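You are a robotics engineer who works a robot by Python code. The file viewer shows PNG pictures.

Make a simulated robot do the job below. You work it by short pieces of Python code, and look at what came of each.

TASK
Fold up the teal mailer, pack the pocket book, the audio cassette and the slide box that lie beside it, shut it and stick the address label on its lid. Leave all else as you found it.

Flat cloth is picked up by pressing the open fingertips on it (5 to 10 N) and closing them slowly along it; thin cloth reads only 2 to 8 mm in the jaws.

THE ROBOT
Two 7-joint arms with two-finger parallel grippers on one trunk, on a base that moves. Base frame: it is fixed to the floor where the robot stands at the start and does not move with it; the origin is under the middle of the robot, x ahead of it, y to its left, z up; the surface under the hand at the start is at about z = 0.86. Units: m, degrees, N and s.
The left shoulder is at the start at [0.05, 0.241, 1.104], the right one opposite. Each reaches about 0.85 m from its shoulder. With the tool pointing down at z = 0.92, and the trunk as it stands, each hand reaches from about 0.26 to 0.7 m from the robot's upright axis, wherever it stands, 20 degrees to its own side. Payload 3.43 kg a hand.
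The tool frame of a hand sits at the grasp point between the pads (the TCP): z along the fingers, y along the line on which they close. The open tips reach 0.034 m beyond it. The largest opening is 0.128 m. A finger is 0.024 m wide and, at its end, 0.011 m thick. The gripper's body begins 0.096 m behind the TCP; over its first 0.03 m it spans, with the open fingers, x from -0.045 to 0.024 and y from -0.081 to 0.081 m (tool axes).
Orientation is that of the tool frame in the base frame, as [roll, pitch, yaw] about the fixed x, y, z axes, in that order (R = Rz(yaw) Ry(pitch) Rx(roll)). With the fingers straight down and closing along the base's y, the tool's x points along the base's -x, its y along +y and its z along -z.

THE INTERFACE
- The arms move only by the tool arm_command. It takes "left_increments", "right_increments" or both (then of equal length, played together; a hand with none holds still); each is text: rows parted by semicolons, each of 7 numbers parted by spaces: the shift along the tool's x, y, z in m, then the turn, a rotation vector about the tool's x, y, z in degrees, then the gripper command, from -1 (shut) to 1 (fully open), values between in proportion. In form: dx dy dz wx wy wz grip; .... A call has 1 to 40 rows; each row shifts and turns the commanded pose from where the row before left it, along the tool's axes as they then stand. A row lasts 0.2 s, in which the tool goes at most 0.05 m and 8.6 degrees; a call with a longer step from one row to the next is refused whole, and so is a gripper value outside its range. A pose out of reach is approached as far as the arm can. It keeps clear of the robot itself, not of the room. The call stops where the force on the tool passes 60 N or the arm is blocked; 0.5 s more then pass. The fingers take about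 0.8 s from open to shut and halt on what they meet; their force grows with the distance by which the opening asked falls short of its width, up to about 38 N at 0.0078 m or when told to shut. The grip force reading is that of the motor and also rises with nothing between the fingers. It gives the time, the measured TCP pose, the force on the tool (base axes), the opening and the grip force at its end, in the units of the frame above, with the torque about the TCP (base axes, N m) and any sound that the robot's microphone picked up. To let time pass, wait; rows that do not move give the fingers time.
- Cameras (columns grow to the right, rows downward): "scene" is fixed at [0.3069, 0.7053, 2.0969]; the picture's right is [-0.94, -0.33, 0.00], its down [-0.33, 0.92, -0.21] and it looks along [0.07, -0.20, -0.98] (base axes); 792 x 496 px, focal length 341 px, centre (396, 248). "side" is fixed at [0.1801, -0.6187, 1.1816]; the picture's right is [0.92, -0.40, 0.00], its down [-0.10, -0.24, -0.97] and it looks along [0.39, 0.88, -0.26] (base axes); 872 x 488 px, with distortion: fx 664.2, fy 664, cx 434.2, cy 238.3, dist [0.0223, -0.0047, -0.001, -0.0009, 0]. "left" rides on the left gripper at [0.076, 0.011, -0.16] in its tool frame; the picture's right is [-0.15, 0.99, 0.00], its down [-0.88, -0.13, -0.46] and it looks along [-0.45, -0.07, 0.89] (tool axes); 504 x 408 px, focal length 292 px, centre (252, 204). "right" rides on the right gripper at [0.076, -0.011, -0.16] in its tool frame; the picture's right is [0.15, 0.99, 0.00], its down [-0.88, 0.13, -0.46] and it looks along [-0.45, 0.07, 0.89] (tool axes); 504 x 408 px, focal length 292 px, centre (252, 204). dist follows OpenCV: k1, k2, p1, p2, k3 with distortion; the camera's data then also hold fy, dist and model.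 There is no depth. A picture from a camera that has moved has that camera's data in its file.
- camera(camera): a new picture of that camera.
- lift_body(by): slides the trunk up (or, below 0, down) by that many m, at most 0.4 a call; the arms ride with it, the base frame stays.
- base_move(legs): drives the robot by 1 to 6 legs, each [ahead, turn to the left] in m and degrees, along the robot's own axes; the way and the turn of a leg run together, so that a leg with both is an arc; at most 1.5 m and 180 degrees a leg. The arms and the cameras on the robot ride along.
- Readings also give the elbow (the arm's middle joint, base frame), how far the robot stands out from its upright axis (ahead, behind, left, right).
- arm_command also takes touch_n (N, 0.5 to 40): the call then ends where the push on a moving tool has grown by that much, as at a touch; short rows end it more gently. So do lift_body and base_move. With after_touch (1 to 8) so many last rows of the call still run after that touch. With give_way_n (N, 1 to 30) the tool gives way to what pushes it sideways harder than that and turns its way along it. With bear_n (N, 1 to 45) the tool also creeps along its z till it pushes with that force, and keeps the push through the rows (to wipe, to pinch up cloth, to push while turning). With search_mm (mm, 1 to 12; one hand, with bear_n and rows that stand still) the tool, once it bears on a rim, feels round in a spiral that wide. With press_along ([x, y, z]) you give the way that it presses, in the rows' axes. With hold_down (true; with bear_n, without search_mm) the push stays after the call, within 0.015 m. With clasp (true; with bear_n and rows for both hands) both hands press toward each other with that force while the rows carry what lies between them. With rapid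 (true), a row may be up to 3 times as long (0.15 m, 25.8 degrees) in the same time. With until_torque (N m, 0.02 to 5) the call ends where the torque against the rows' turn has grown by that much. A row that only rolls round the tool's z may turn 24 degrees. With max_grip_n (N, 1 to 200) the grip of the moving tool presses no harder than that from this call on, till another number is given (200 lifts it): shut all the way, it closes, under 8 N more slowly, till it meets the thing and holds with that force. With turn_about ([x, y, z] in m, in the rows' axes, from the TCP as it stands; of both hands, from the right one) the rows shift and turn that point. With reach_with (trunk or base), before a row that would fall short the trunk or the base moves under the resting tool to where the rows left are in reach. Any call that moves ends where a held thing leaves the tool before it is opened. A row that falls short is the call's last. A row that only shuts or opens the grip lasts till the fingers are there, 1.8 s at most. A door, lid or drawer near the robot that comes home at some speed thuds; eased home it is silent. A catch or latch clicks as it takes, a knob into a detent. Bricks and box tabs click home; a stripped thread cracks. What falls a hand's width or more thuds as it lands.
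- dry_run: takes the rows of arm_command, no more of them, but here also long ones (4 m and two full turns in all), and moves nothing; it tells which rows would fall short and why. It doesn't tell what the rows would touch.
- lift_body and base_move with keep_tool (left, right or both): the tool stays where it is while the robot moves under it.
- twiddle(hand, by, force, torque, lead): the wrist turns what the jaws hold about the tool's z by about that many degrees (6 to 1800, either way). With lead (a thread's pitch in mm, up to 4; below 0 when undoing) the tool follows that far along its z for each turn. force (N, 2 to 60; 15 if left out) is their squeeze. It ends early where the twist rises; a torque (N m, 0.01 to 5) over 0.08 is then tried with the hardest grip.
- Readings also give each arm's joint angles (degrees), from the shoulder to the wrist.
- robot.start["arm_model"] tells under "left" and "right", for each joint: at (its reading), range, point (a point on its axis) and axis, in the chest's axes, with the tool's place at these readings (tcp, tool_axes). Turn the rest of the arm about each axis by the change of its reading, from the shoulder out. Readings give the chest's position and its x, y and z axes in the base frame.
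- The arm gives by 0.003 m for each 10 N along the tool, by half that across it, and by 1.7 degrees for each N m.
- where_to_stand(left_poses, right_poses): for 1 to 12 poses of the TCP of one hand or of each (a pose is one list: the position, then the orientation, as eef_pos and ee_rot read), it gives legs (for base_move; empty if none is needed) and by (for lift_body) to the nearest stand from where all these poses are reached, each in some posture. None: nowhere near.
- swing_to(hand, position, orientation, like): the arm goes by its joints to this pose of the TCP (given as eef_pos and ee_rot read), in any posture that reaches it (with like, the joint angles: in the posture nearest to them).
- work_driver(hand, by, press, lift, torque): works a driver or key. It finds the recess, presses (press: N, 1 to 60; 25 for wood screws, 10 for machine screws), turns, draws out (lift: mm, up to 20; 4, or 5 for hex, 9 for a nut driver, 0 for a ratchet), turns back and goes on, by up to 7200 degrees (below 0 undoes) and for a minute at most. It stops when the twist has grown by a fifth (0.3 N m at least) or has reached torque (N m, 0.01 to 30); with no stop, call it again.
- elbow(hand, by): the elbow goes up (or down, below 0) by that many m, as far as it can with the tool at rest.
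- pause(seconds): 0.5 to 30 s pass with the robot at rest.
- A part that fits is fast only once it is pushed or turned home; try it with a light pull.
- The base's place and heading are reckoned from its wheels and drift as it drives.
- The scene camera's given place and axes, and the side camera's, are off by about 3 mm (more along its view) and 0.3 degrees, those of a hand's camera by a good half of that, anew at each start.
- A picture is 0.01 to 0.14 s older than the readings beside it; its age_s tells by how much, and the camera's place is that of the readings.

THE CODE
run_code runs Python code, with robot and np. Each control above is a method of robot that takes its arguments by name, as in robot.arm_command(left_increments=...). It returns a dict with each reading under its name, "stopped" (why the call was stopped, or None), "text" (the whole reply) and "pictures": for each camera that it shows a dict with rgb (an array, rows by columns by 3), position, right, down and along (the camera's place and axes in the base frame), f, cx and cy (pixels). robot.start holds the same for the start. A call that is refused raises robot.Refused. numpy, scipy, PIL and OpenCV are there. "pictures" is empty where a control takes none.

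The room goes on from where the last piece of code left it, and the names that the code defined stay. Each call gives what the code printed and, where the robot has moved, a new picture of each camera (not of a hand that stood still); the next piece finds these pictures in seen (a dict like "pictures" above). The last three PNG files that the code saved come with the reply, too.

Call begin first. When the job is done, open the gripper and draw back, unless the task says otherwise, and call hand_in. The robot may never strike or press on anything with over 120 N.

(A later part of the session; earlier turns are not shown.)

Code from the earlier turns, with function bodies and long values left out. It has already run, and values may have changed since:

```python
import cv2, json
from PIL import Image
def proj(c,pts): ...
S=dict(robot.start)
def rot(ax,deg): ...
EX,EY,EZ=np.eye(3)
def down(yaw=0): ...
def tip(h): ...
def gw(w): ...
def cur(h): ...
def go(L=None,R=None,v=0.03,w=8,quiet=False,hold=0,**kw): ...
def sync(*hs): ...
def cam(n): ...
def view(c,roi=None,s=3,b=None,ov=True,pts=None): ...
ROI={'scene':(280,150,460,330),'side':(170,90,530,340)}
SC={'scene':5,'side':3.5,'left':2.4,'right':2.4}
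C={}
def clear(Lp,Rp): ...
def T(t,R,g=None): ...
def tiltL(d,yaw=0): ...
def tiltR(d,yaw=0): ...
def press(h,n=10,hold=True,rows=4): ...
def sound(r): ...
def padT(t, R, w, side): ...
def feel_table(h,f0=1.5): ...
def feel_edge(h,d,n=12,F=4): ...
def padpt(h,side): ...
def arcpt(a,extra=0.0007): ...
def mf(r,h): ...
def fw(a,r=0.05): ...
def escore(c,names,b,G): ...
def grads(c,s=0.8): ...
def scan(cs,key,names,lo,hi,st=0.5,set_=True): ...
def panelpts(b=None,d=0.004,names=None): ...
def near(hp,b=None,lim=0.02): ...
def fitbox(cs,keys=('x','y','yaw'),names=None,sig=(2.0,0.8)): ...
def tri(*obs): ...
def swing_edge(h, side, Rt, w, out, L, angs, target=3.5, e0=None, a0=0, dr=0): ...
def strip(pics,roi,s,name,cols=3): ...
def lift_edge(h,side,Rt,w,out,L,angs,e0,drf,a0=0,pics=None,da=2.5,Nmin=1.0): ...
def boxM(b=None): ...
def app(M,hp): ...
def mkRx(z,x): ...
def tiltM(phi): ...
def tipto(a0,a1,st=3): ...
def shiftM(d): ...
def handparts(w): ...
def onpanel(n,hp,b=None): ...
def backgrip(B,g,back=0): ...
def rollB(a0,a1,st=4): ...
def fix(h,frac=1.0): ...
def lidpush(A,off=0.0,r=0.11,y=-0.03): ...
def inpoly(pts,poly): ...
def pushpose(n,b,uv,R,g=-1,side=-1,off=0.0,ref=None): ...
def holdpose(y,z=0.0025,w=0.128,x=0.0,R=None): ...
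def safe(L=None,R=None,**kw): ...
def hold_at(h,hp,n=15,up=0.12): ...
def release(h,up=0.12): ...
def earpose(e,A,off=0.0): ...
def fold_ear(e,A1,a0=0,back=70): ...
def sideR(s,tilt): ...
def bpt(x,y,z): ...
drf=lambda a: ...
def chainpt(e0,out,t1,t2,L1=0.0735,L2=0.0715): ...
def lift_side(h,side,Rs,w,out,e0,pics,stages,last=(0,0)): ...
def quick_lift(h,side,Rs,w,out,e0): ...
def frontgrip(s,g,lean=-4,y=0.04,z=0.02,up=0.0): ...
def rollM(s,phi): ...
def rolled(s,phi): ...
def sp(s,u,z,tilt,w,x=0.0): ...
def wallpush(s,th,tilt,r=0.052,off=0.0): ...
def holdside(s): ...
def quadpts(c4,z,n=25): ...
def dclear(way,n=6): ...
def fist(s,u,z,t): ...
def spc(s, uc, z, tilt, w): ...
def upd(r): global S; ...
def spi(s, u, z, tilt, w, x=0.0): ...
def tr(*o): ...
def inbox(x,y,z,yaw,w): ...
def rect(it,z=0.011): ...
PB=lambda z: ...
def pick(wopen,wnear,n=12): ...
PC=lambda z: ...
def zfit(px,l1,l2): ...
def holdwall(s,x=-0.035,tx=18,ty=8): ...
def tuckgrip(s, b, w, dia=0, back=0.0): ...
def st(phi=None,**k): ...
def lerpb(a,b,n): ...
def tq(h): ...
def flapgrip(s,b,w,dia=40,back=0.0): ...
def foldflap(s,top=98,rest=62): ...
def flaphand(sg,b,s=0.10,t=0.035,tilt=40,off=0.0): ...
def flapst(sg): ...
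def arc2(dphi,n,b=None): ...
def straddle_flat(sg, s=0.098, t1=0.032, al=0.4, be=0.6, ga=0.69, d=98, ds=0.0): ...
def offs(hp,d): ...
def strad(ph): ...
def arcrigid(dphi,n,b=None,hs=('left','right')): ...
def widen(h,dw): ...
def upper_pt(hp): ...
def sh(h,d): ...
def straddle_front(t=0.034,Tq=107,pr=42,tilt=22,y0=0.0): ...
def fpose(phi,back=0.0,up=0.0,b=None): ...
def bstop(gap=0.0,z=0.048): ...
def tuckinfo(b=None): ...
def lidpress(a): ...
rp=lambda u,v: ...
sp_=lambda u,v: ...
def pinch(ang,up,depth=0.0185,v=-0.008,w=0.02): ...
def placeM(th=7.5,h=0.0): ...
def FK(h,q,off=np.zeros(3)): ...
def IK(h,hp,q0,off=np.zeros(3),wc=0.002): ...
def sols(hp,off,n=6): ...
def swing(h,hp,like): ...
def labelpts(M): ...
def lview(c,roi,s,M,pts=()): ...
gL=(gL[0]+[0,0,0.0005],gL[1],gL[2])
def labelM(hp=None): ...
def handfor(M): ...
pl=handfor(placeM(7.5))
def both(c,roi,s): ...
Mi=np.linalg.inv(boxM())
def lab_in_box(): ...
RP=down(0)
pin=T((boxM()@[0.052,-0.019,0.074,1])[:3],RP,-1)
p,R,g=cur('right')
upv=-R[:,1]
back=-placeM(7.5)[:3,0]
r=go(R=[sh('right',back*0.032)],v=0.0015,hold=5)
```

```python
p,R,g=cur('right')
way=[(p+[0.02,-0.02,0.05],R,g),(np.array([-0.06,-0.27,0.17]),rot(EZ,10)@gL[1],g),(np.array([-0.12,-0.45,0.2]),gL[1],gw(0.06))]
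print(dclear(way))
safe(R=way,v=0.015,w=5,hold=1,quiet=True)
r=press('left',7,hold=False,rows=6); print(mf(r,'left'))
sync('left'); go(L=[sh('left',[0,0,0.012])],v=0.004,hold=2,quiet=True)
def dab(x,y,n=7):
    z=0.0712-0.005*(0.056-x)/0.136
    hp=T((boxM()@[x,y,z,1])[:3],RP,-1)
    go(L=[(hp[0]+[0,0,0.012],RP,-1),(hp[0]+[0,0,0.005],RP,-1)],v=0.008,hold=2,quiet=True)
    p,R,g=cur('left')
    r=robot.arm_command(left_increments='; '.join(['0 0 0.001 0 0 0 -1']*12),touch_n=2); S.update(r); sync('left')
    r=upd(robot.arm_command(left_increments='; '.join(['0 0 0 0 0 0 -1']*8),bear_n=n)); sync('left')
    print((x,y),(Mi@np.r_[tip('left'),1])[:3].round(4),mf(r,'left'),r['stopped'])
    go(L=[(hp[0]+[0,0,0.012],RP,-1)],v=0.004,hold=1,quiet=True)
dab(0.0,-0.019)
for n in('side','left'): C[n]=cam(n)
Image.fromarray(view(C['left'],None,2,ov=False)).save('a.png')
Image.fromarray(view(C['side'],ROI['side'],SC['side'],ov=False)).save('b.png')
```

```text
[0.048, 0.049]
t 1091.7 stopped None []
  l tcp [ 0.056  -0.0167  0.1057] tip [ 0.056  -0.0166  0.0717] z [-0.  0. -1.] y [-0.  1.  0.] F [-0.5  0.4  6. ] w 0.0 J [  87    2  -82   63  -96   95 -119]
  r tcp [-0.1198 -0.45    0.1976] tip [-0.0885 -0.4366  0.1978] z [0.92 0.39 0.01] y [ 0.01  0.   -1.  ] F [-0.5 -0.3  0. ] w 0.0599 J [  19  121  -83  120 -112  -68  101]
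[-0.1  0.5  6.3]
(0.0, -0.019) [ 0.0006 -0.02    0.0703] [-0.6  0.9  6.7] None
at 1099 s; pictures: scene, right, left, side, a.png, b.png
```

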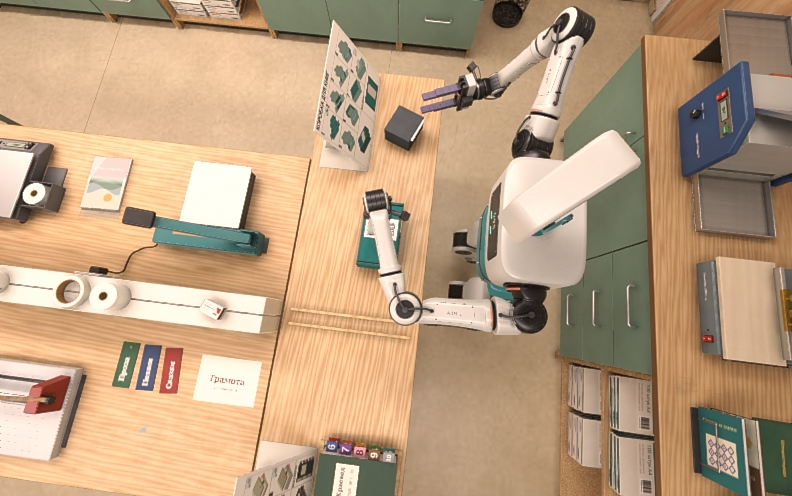

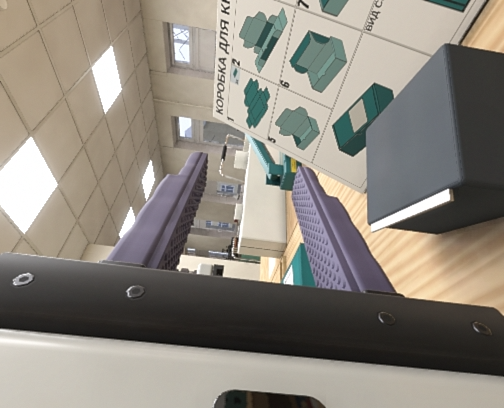

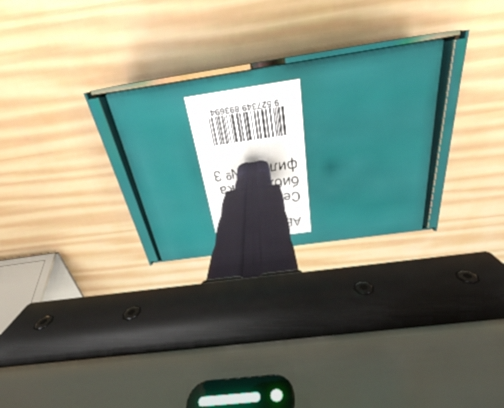

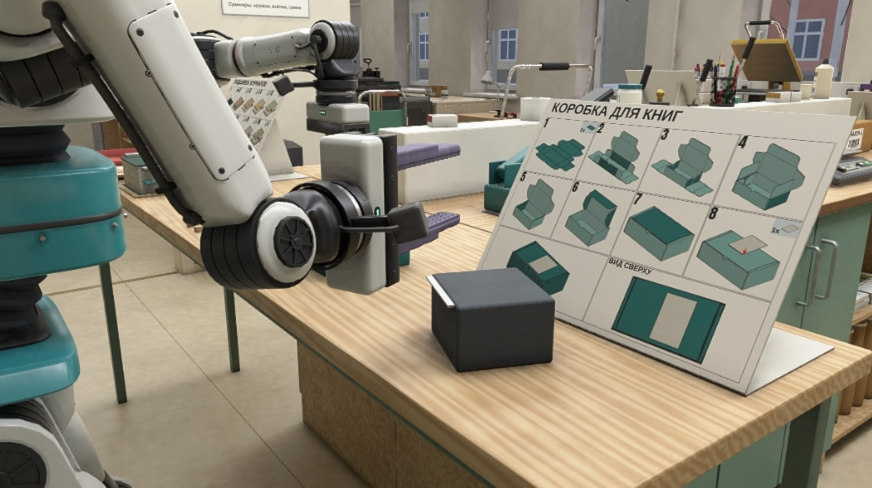

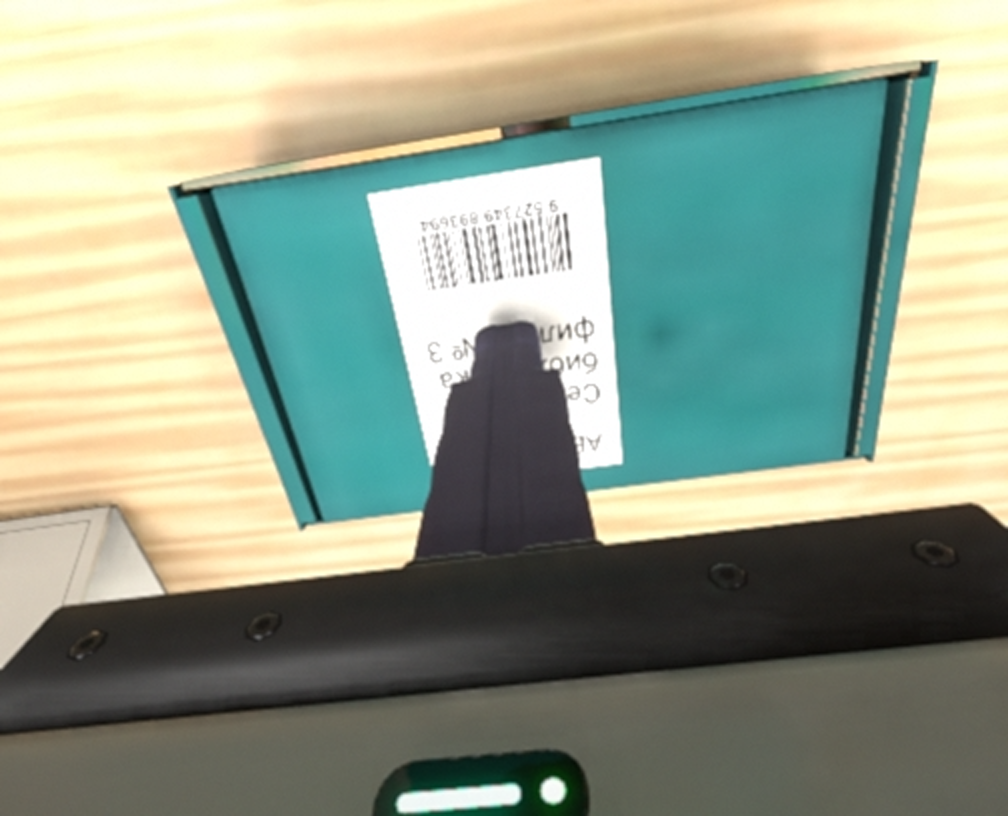

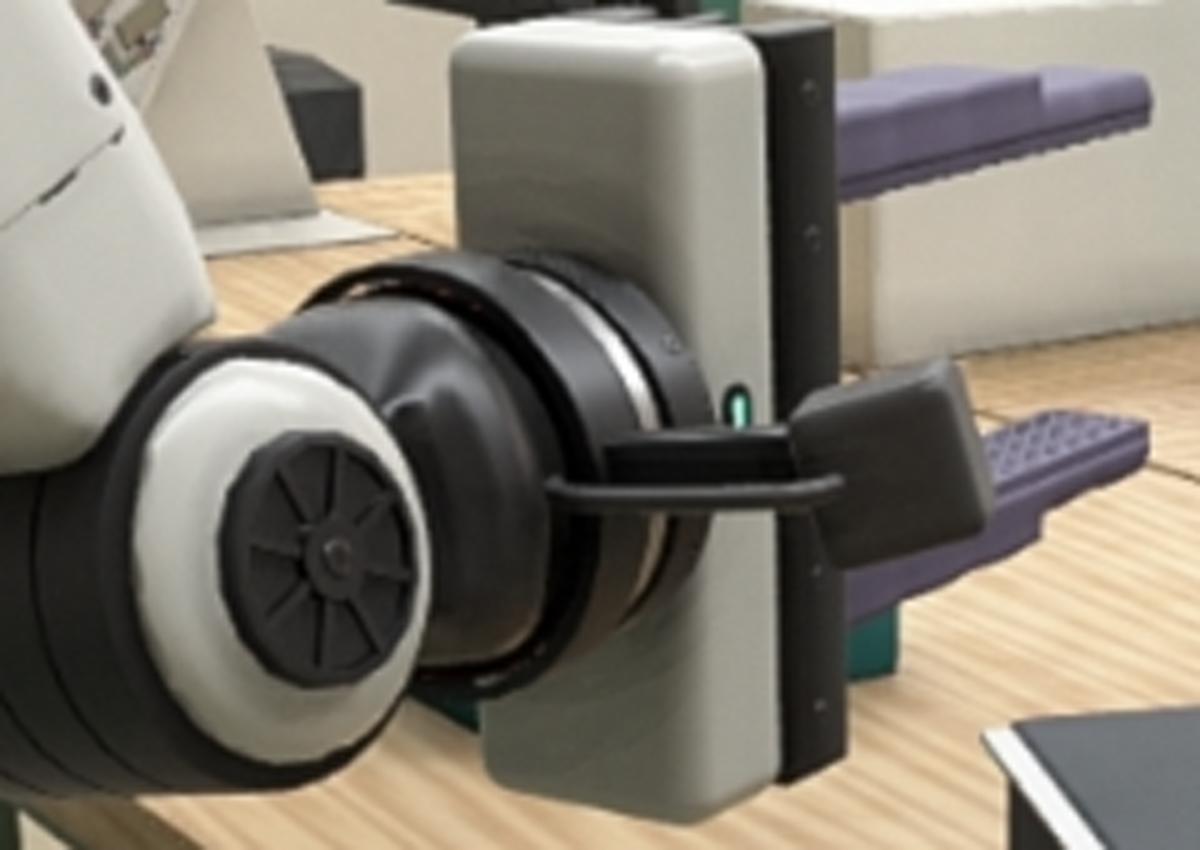

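```python
for x,y in [(-0.042,-0.019),(-0.042,-0.044),(0.0,-0.044),(0.042,-0.044),(0.042,-0.019),(0.042,0.006),(0.0,0.006),(-0.042,0.006)]:
    dab(x,y)
r=safe(L=[sh('left',[0,0,0.04]),T([0.03,0.0,0.14],tiltL(8),1)],v=0.015,hold=4)
C['left']=cam('left')
Image.fromarray(view(C['left'],None,2.5,ov=False)).save('a.png')
```

```text
(-0.042, -0.019) [-0.041  -0.019   0.0695] [-0.7  1.3  6.8] None
(-0.042, -0.044) [-0.0426 -0.0427  0.0696] [-1.1  2.5  6.4] None
(0.0, -0.044) [ 0.0001 -0.0464  0.0716] [-0.4  0.9  6.5] None
(0.042, -0.044) [ 0.0425 -0.0426  0.0716] [-1.3  2.   6.3] None
(0.042, -0.019) [ 0.041  -0.0209  0.0721] [-0.5  0.9  6.1] None
(0.042, 0.006) [0.0415 0.0064 0.0724] [-0.9  1.1  6.5] None
(0.0, 0.006) [0.0005 0.0059 0.071 ] [-0.5  1.   6.7] None
(-0.042, 0.006) [-0.0419  0.0069  0.0687] [-1.1  1.   6.3] None
t 1145.0 stopped None []
  l tcp [0.0305 0.003  0.1684] tip [ 0.0304 -0.0016  0.1347] z [-0.   -0.14 -0.99] y [-0.    0.99 -0.14] F [-0.5  0.6 -0.7] w 0.1278 J [  90   13  -77   78  -89   96 -114]
  r tcp [-0.1196 -0.4495  0.1966] tip [-0.0883 -0.4361  0.1967] z [0.92 0.39 0.  ] y [ 0. -0. -1.] F [-0.4  0.5  0.6] w 0.0599 J [  19  121  -83  120 -112  -68  101]
at 1145 s; pictures: scene, left, side, a.png
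```

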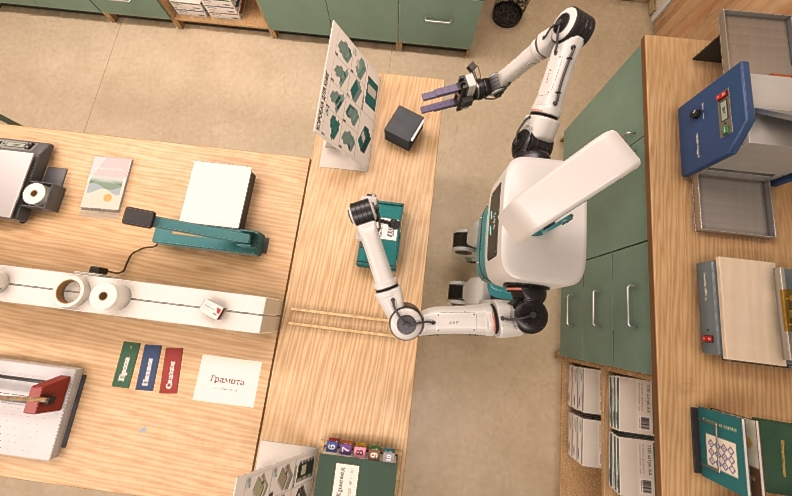

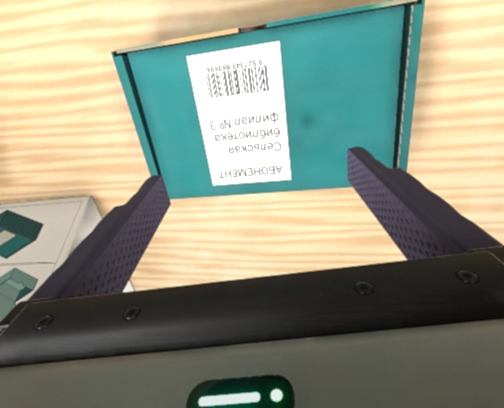

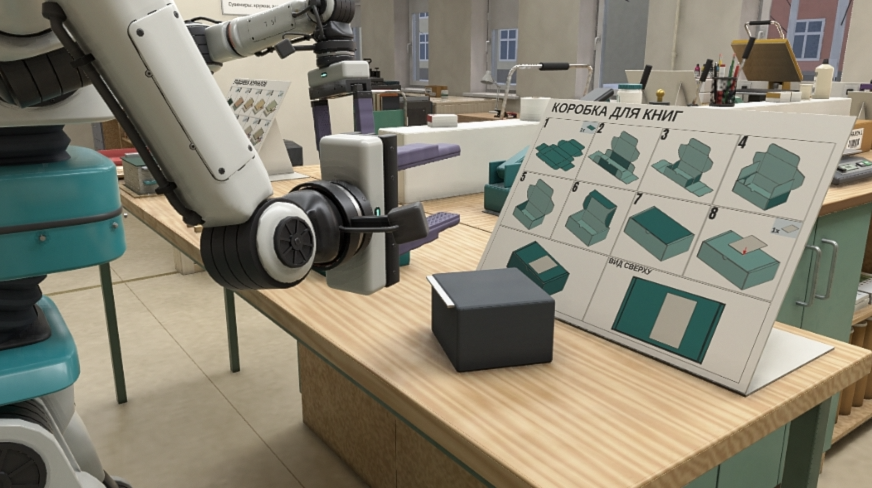

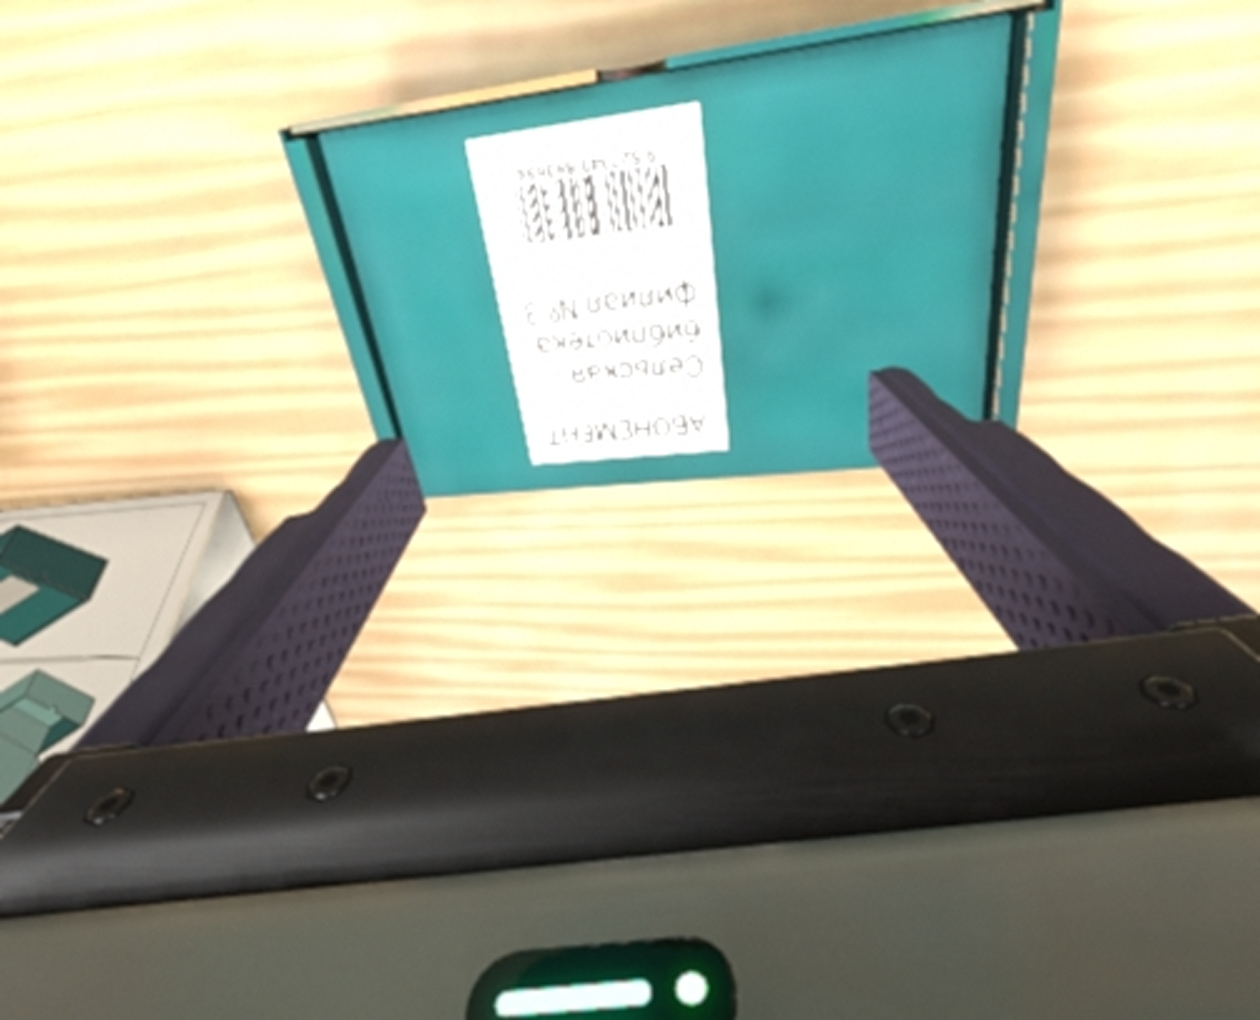

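```python
def label_on_lid(c):
    im=c['rgb'].astype(int); m=((im.min(2)>215)&((im.max(2)-im.min(2))<25)).astype(np.uint8)
    # rectify the lid's plane
    xs=np.arange(0.085,-0.085,-0.00025); ys=np.arange(0.135,-0.135,-0.00025)
    X,Y=np.meshgrid(xs,ys,indexing='ij'); Z=0.0715-0.004*(0.069-X)/0.136
    P_=(boxM()@np.c_[X.ravel(),Y.ravel(),Z.ravel(),np.ones(X.size)].T).T[:,:3]
    uv=proj(c,P_).astype(np.float32).reshape(*X.shape,2)-0.5
    out=cv2.remap(c['rgb'],uv[...,0],uv[...,1],cv2.INTER_CUBIC)
    w=(out[...,0]>170)&(np.abs(X)<0.064)&(np.abs(Y)<0.09)
    cs,_=cv2.findContours(w.astype(np.uint8),cv2.RETR_EXTERNAL,cv2.CHAIN_APPROX_NONE); k=max(cs,key=cv2.contourArea)
    (u,v),(a,b),an=cv2.minAreaRect(k)
    row=out[int(v),:,:].astype(int); teal=np.where(row[:,0]<row[:,1]-15)[0]
    col=out[:,int(u)-260,:].astype(int); tc=np.where(col[:,0]<col[:,1]-15)[0]
    print('label centre x %.4f y %.4f size %.1f x %.1f mm angle %.1f | box y %.4f..%.4f x %.4f..%.4f'%(0.085-v*0.00025,0.135-u*0.00025,a/4,b/4,an,0.135-teal[0]*0.00025,0.135-teal[-1]*0.00025,0.085-tc[0]*0.00025,0.085-tc[-1]*0.00025))
    return out
viewpose=T([0.03,0.0,0.14],tiltL(8),1)
a=label_on_lid(C['left'])
hp=T((boxM()@[0.0,-0.016,0.0692,1])[:3],RP,-1)
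go(L=[(hp[0]+[0,0,0.05],RP,-1)],v=0.015,hold=6,quiet=True)
go(L=[(hp[0]+[0,0,0.006],RP,-1)],v=0.008,hold=2,quiet=True)
r=robot.arm_command(left_increments='; '.join(['0 0 0.001 0 0 0 -1']*12),touch_n=2); S.update(r); sync('left')
r=upd(robot.arm_command(left_increments='; '.join(['0 0 0 0 0 0 -1']*3+['0 -0.001 0 0 0 0 -1']*6+['0 0 0 0 0 0 -1']*3),bear_n=6)); sync('left'); print(mf(r,'left'),tip('left'))
go(L=[sh('left',[0,0,0.015])],v=0.003,quiet=True)
go(L=[sh('left',[0,0,0.04]),viewpose],v=0.015,hold=5,quiet=True)
C['left']=cam('left'); b=label_on_lid(C['left'])
Image.fromarray(np.vstack([a,b])).save('a.png')
```

```text
label centre x -0.0020 y -0.0180 size 78.4 x 116.8 mm angle 0.3 | box y 0.1220..-0.1200 x 0.0678..-0.0732
[-0.  4.  6.] [ 0.00493065 -0.02000175  0.07130192]
label centre x -0.0014 y -0.0195 size 78.0 x 116.2 mm angle 0.4 | box y 0.1200..-0.1208 x 0.0680..-0.0722
at 1156 s; pictures: scene, side, a.png
```

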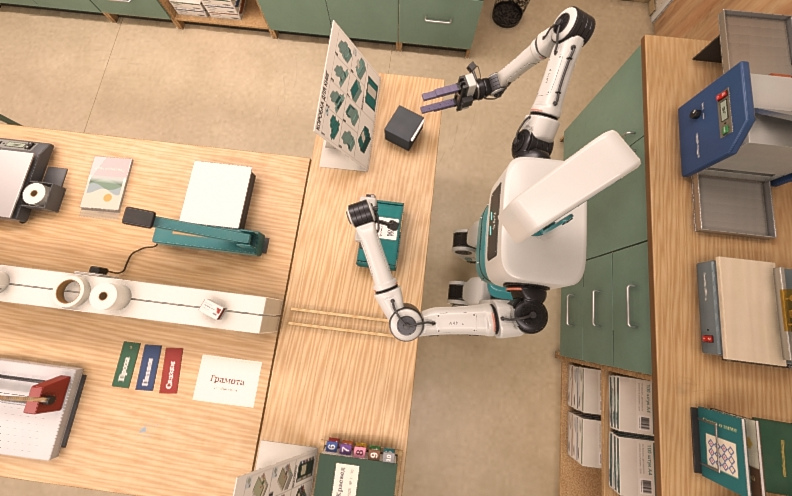

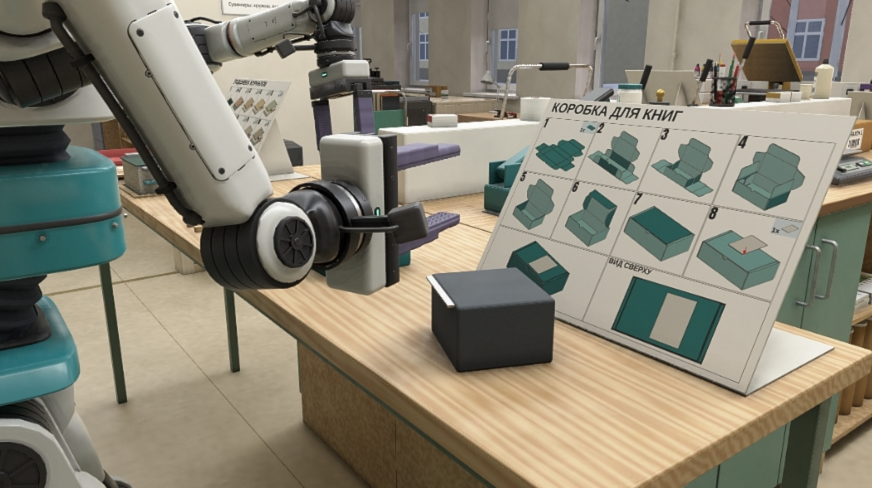

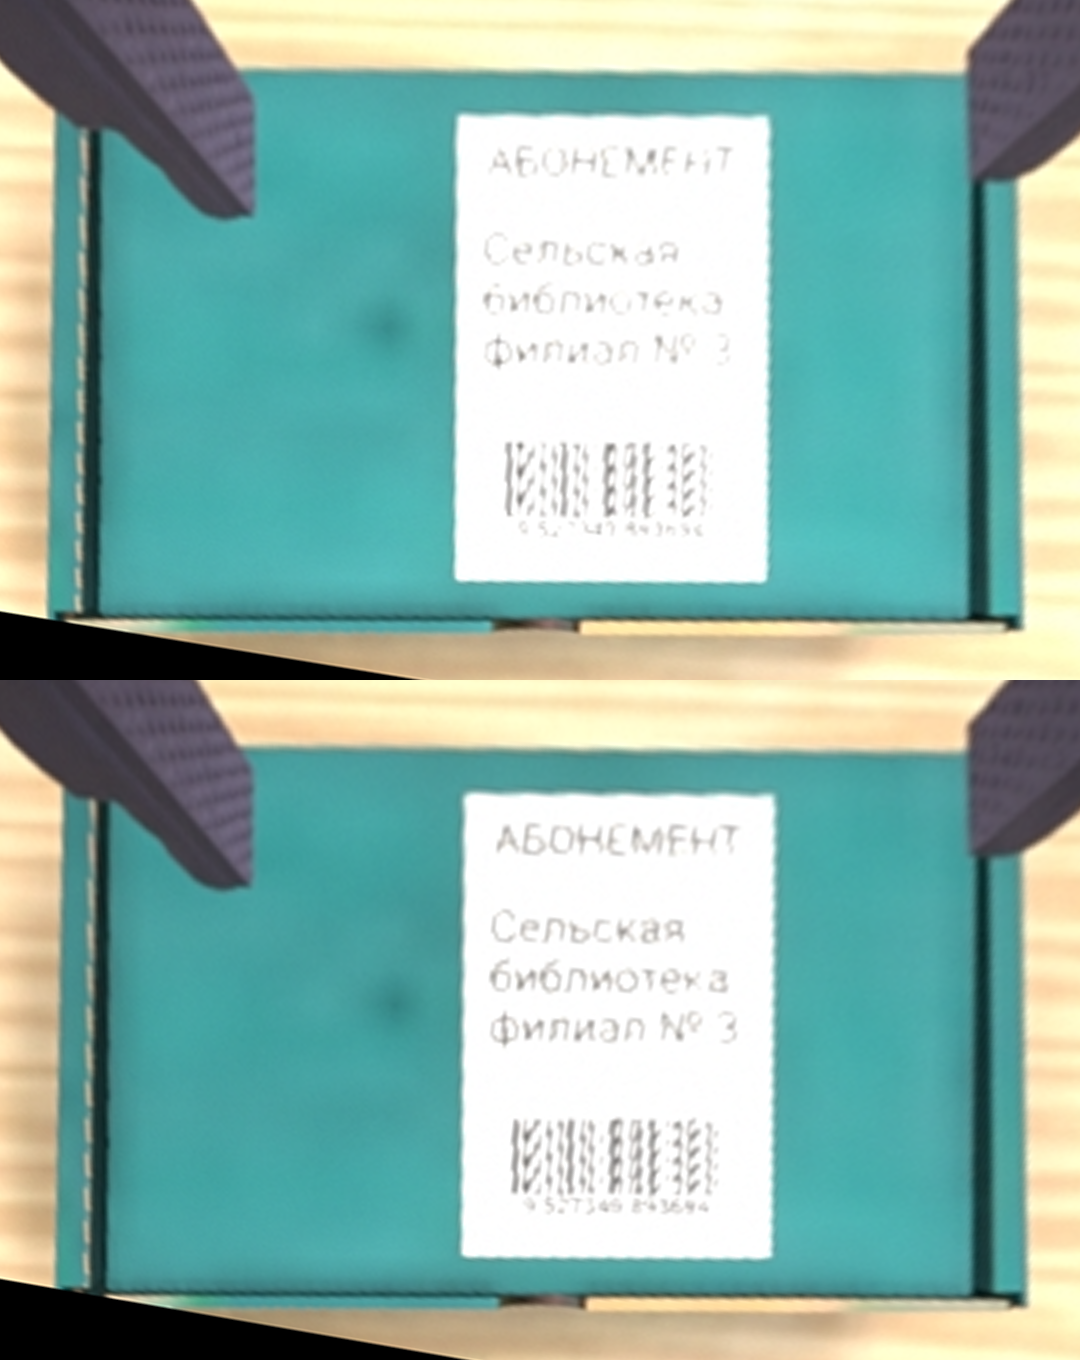

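```python
p,R,g=cur('right')
r=safe([T([-0.02,0.12,0.2],tiltL(20),1),T([-0.12,0.30,0.22],tiltL(35),1)],[(p+[-0.02,-0.06,0.02],R,0.3),(p+[-0.03,-0.16,0.03],rot(EZ,10)@R,1)],v=0.02,w=6,hold=3)
upd(robot.pause(seconds=8))
for n in('scene','side','left'): C[n]=cam(n)
s0=robot.start['pictures']['scene']['rgb']; s1=C['scene']['rgb']
Image.fromarray(cv2.resize(np.hstack([s0[0:496,200:470],s1[0:496,200:470]]),None,fx=2.4,fy=2.4,interpolation=cv2.INTER_CUBIC)).save('a.png')
Image.fromarray(np.vstack([robot.start['pictures']['side']['rgb'],C['side']['rgb']])).save('b.png')
Image.fromarray(view(C['left'],(30,30,300,240),4,ov=False)).save('c.png')
print(S['left_gripper_width'],S['right_gripper_width'])
```

```text
t 1160.3 stopped None []
  l tcp [-0.1157  0.3197  0.2437] tip [-0.1157  0.3     0.216 ] z [-0.   -0.58 -0.81] y [ 0.    0.81 -0.58] F [-0.3 -1.2  1.1] w 0.1279 J [  72   87  -51  109  -52   94 -150]
  r tcp [-0.1489 -0.6095  0.2289] tip [-0.1204 -0.5909  0.229 ] z [0.84 0.55 0.  ] y [ 0. -0. -1.] F [ 0.6  0.1 -0.1] w 0.128 J [  14  112  -81   74 -126  -94  134]
0.1279 0.128
at 1168 s; pictures: scene, right, left, side, a.png, b.png, c.png
```

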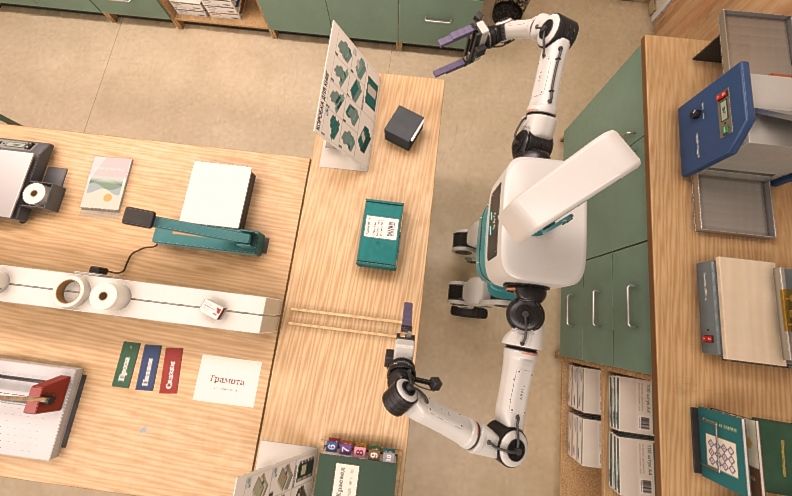

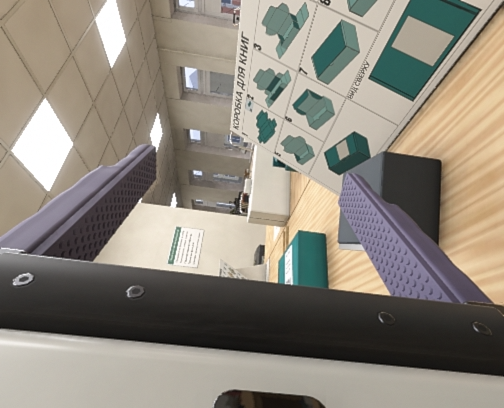

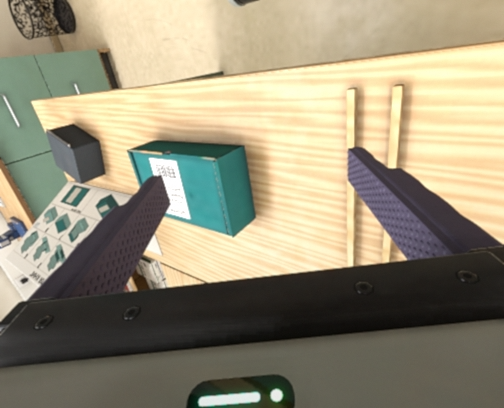

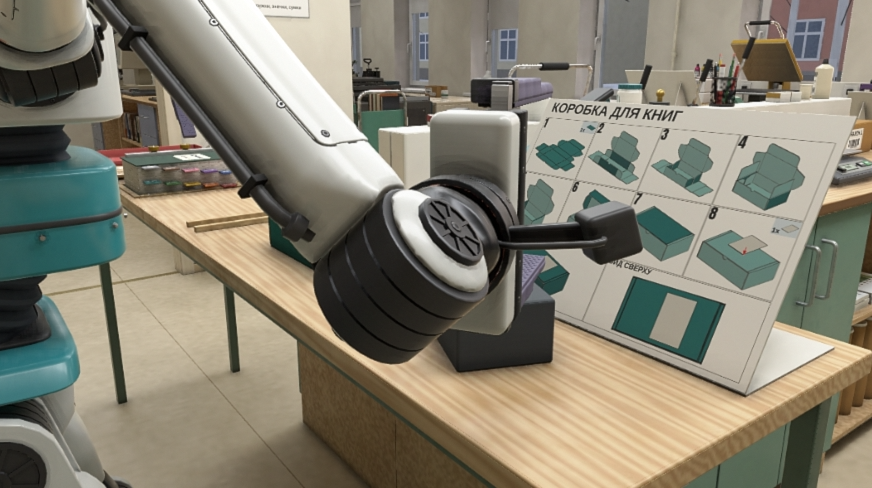

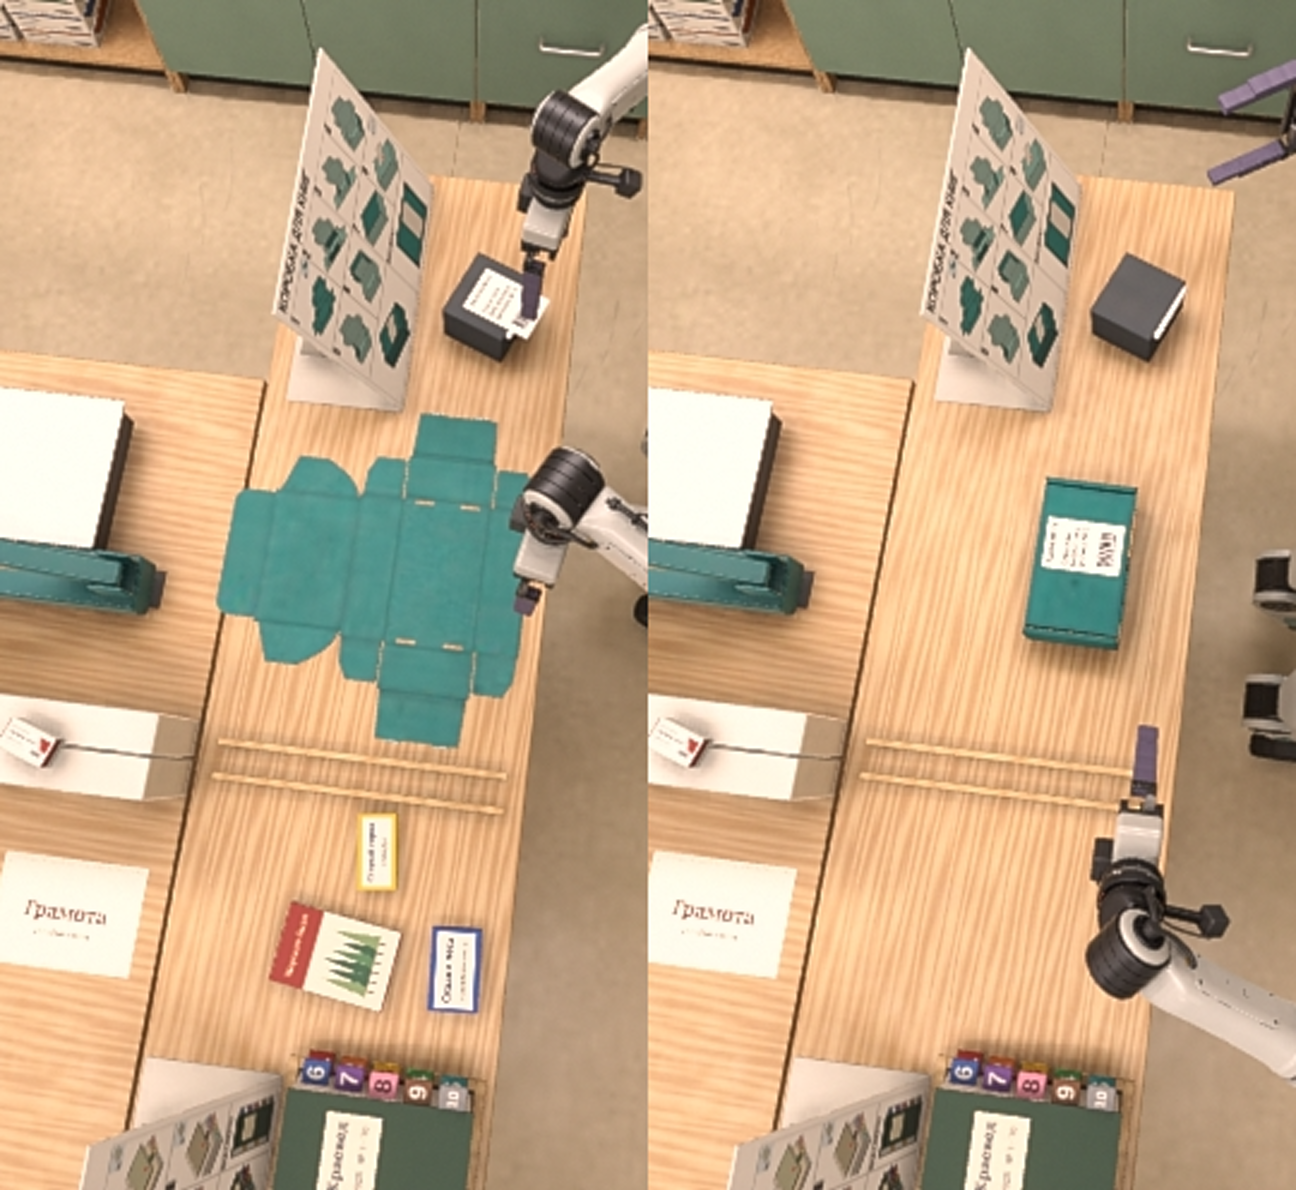

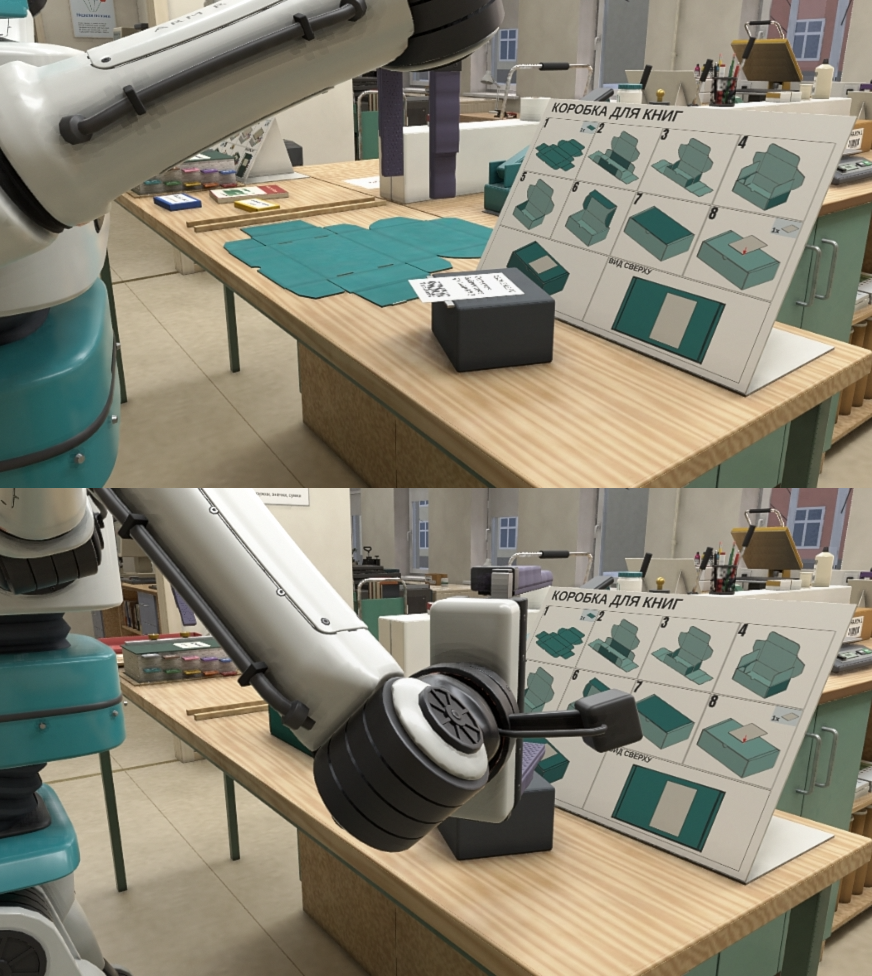

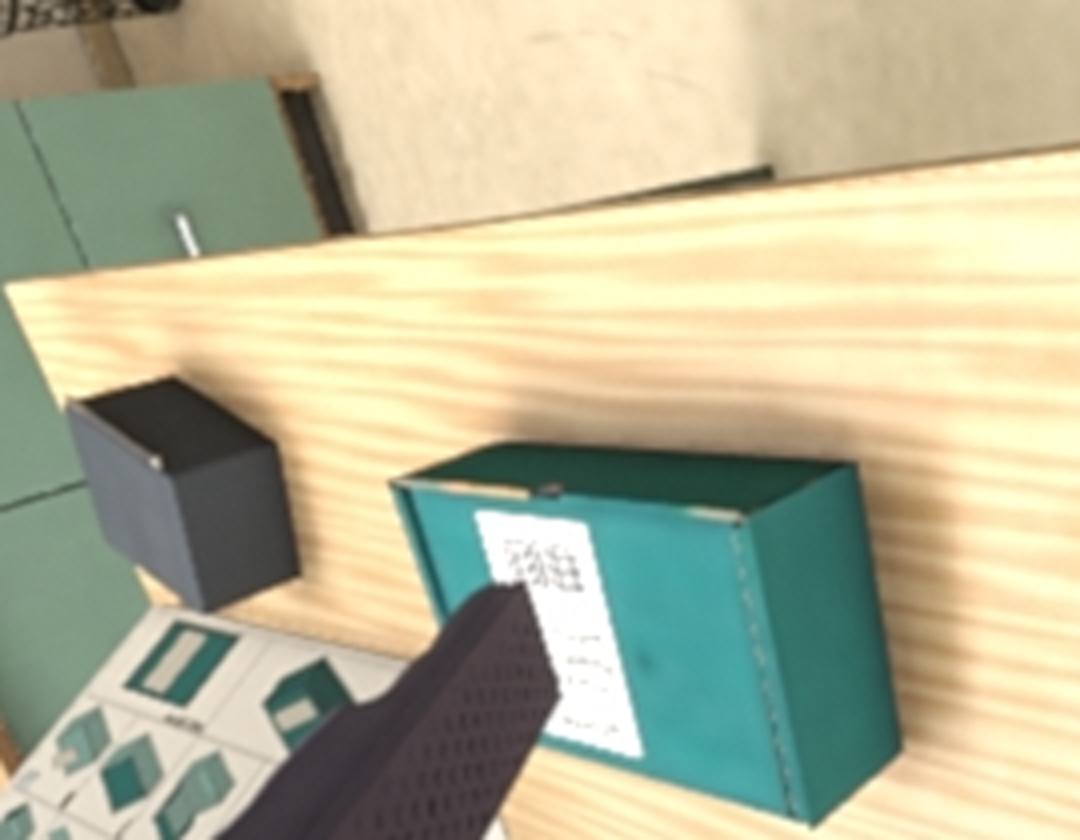

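Request:
hand_in()

```text
Handed in.
```

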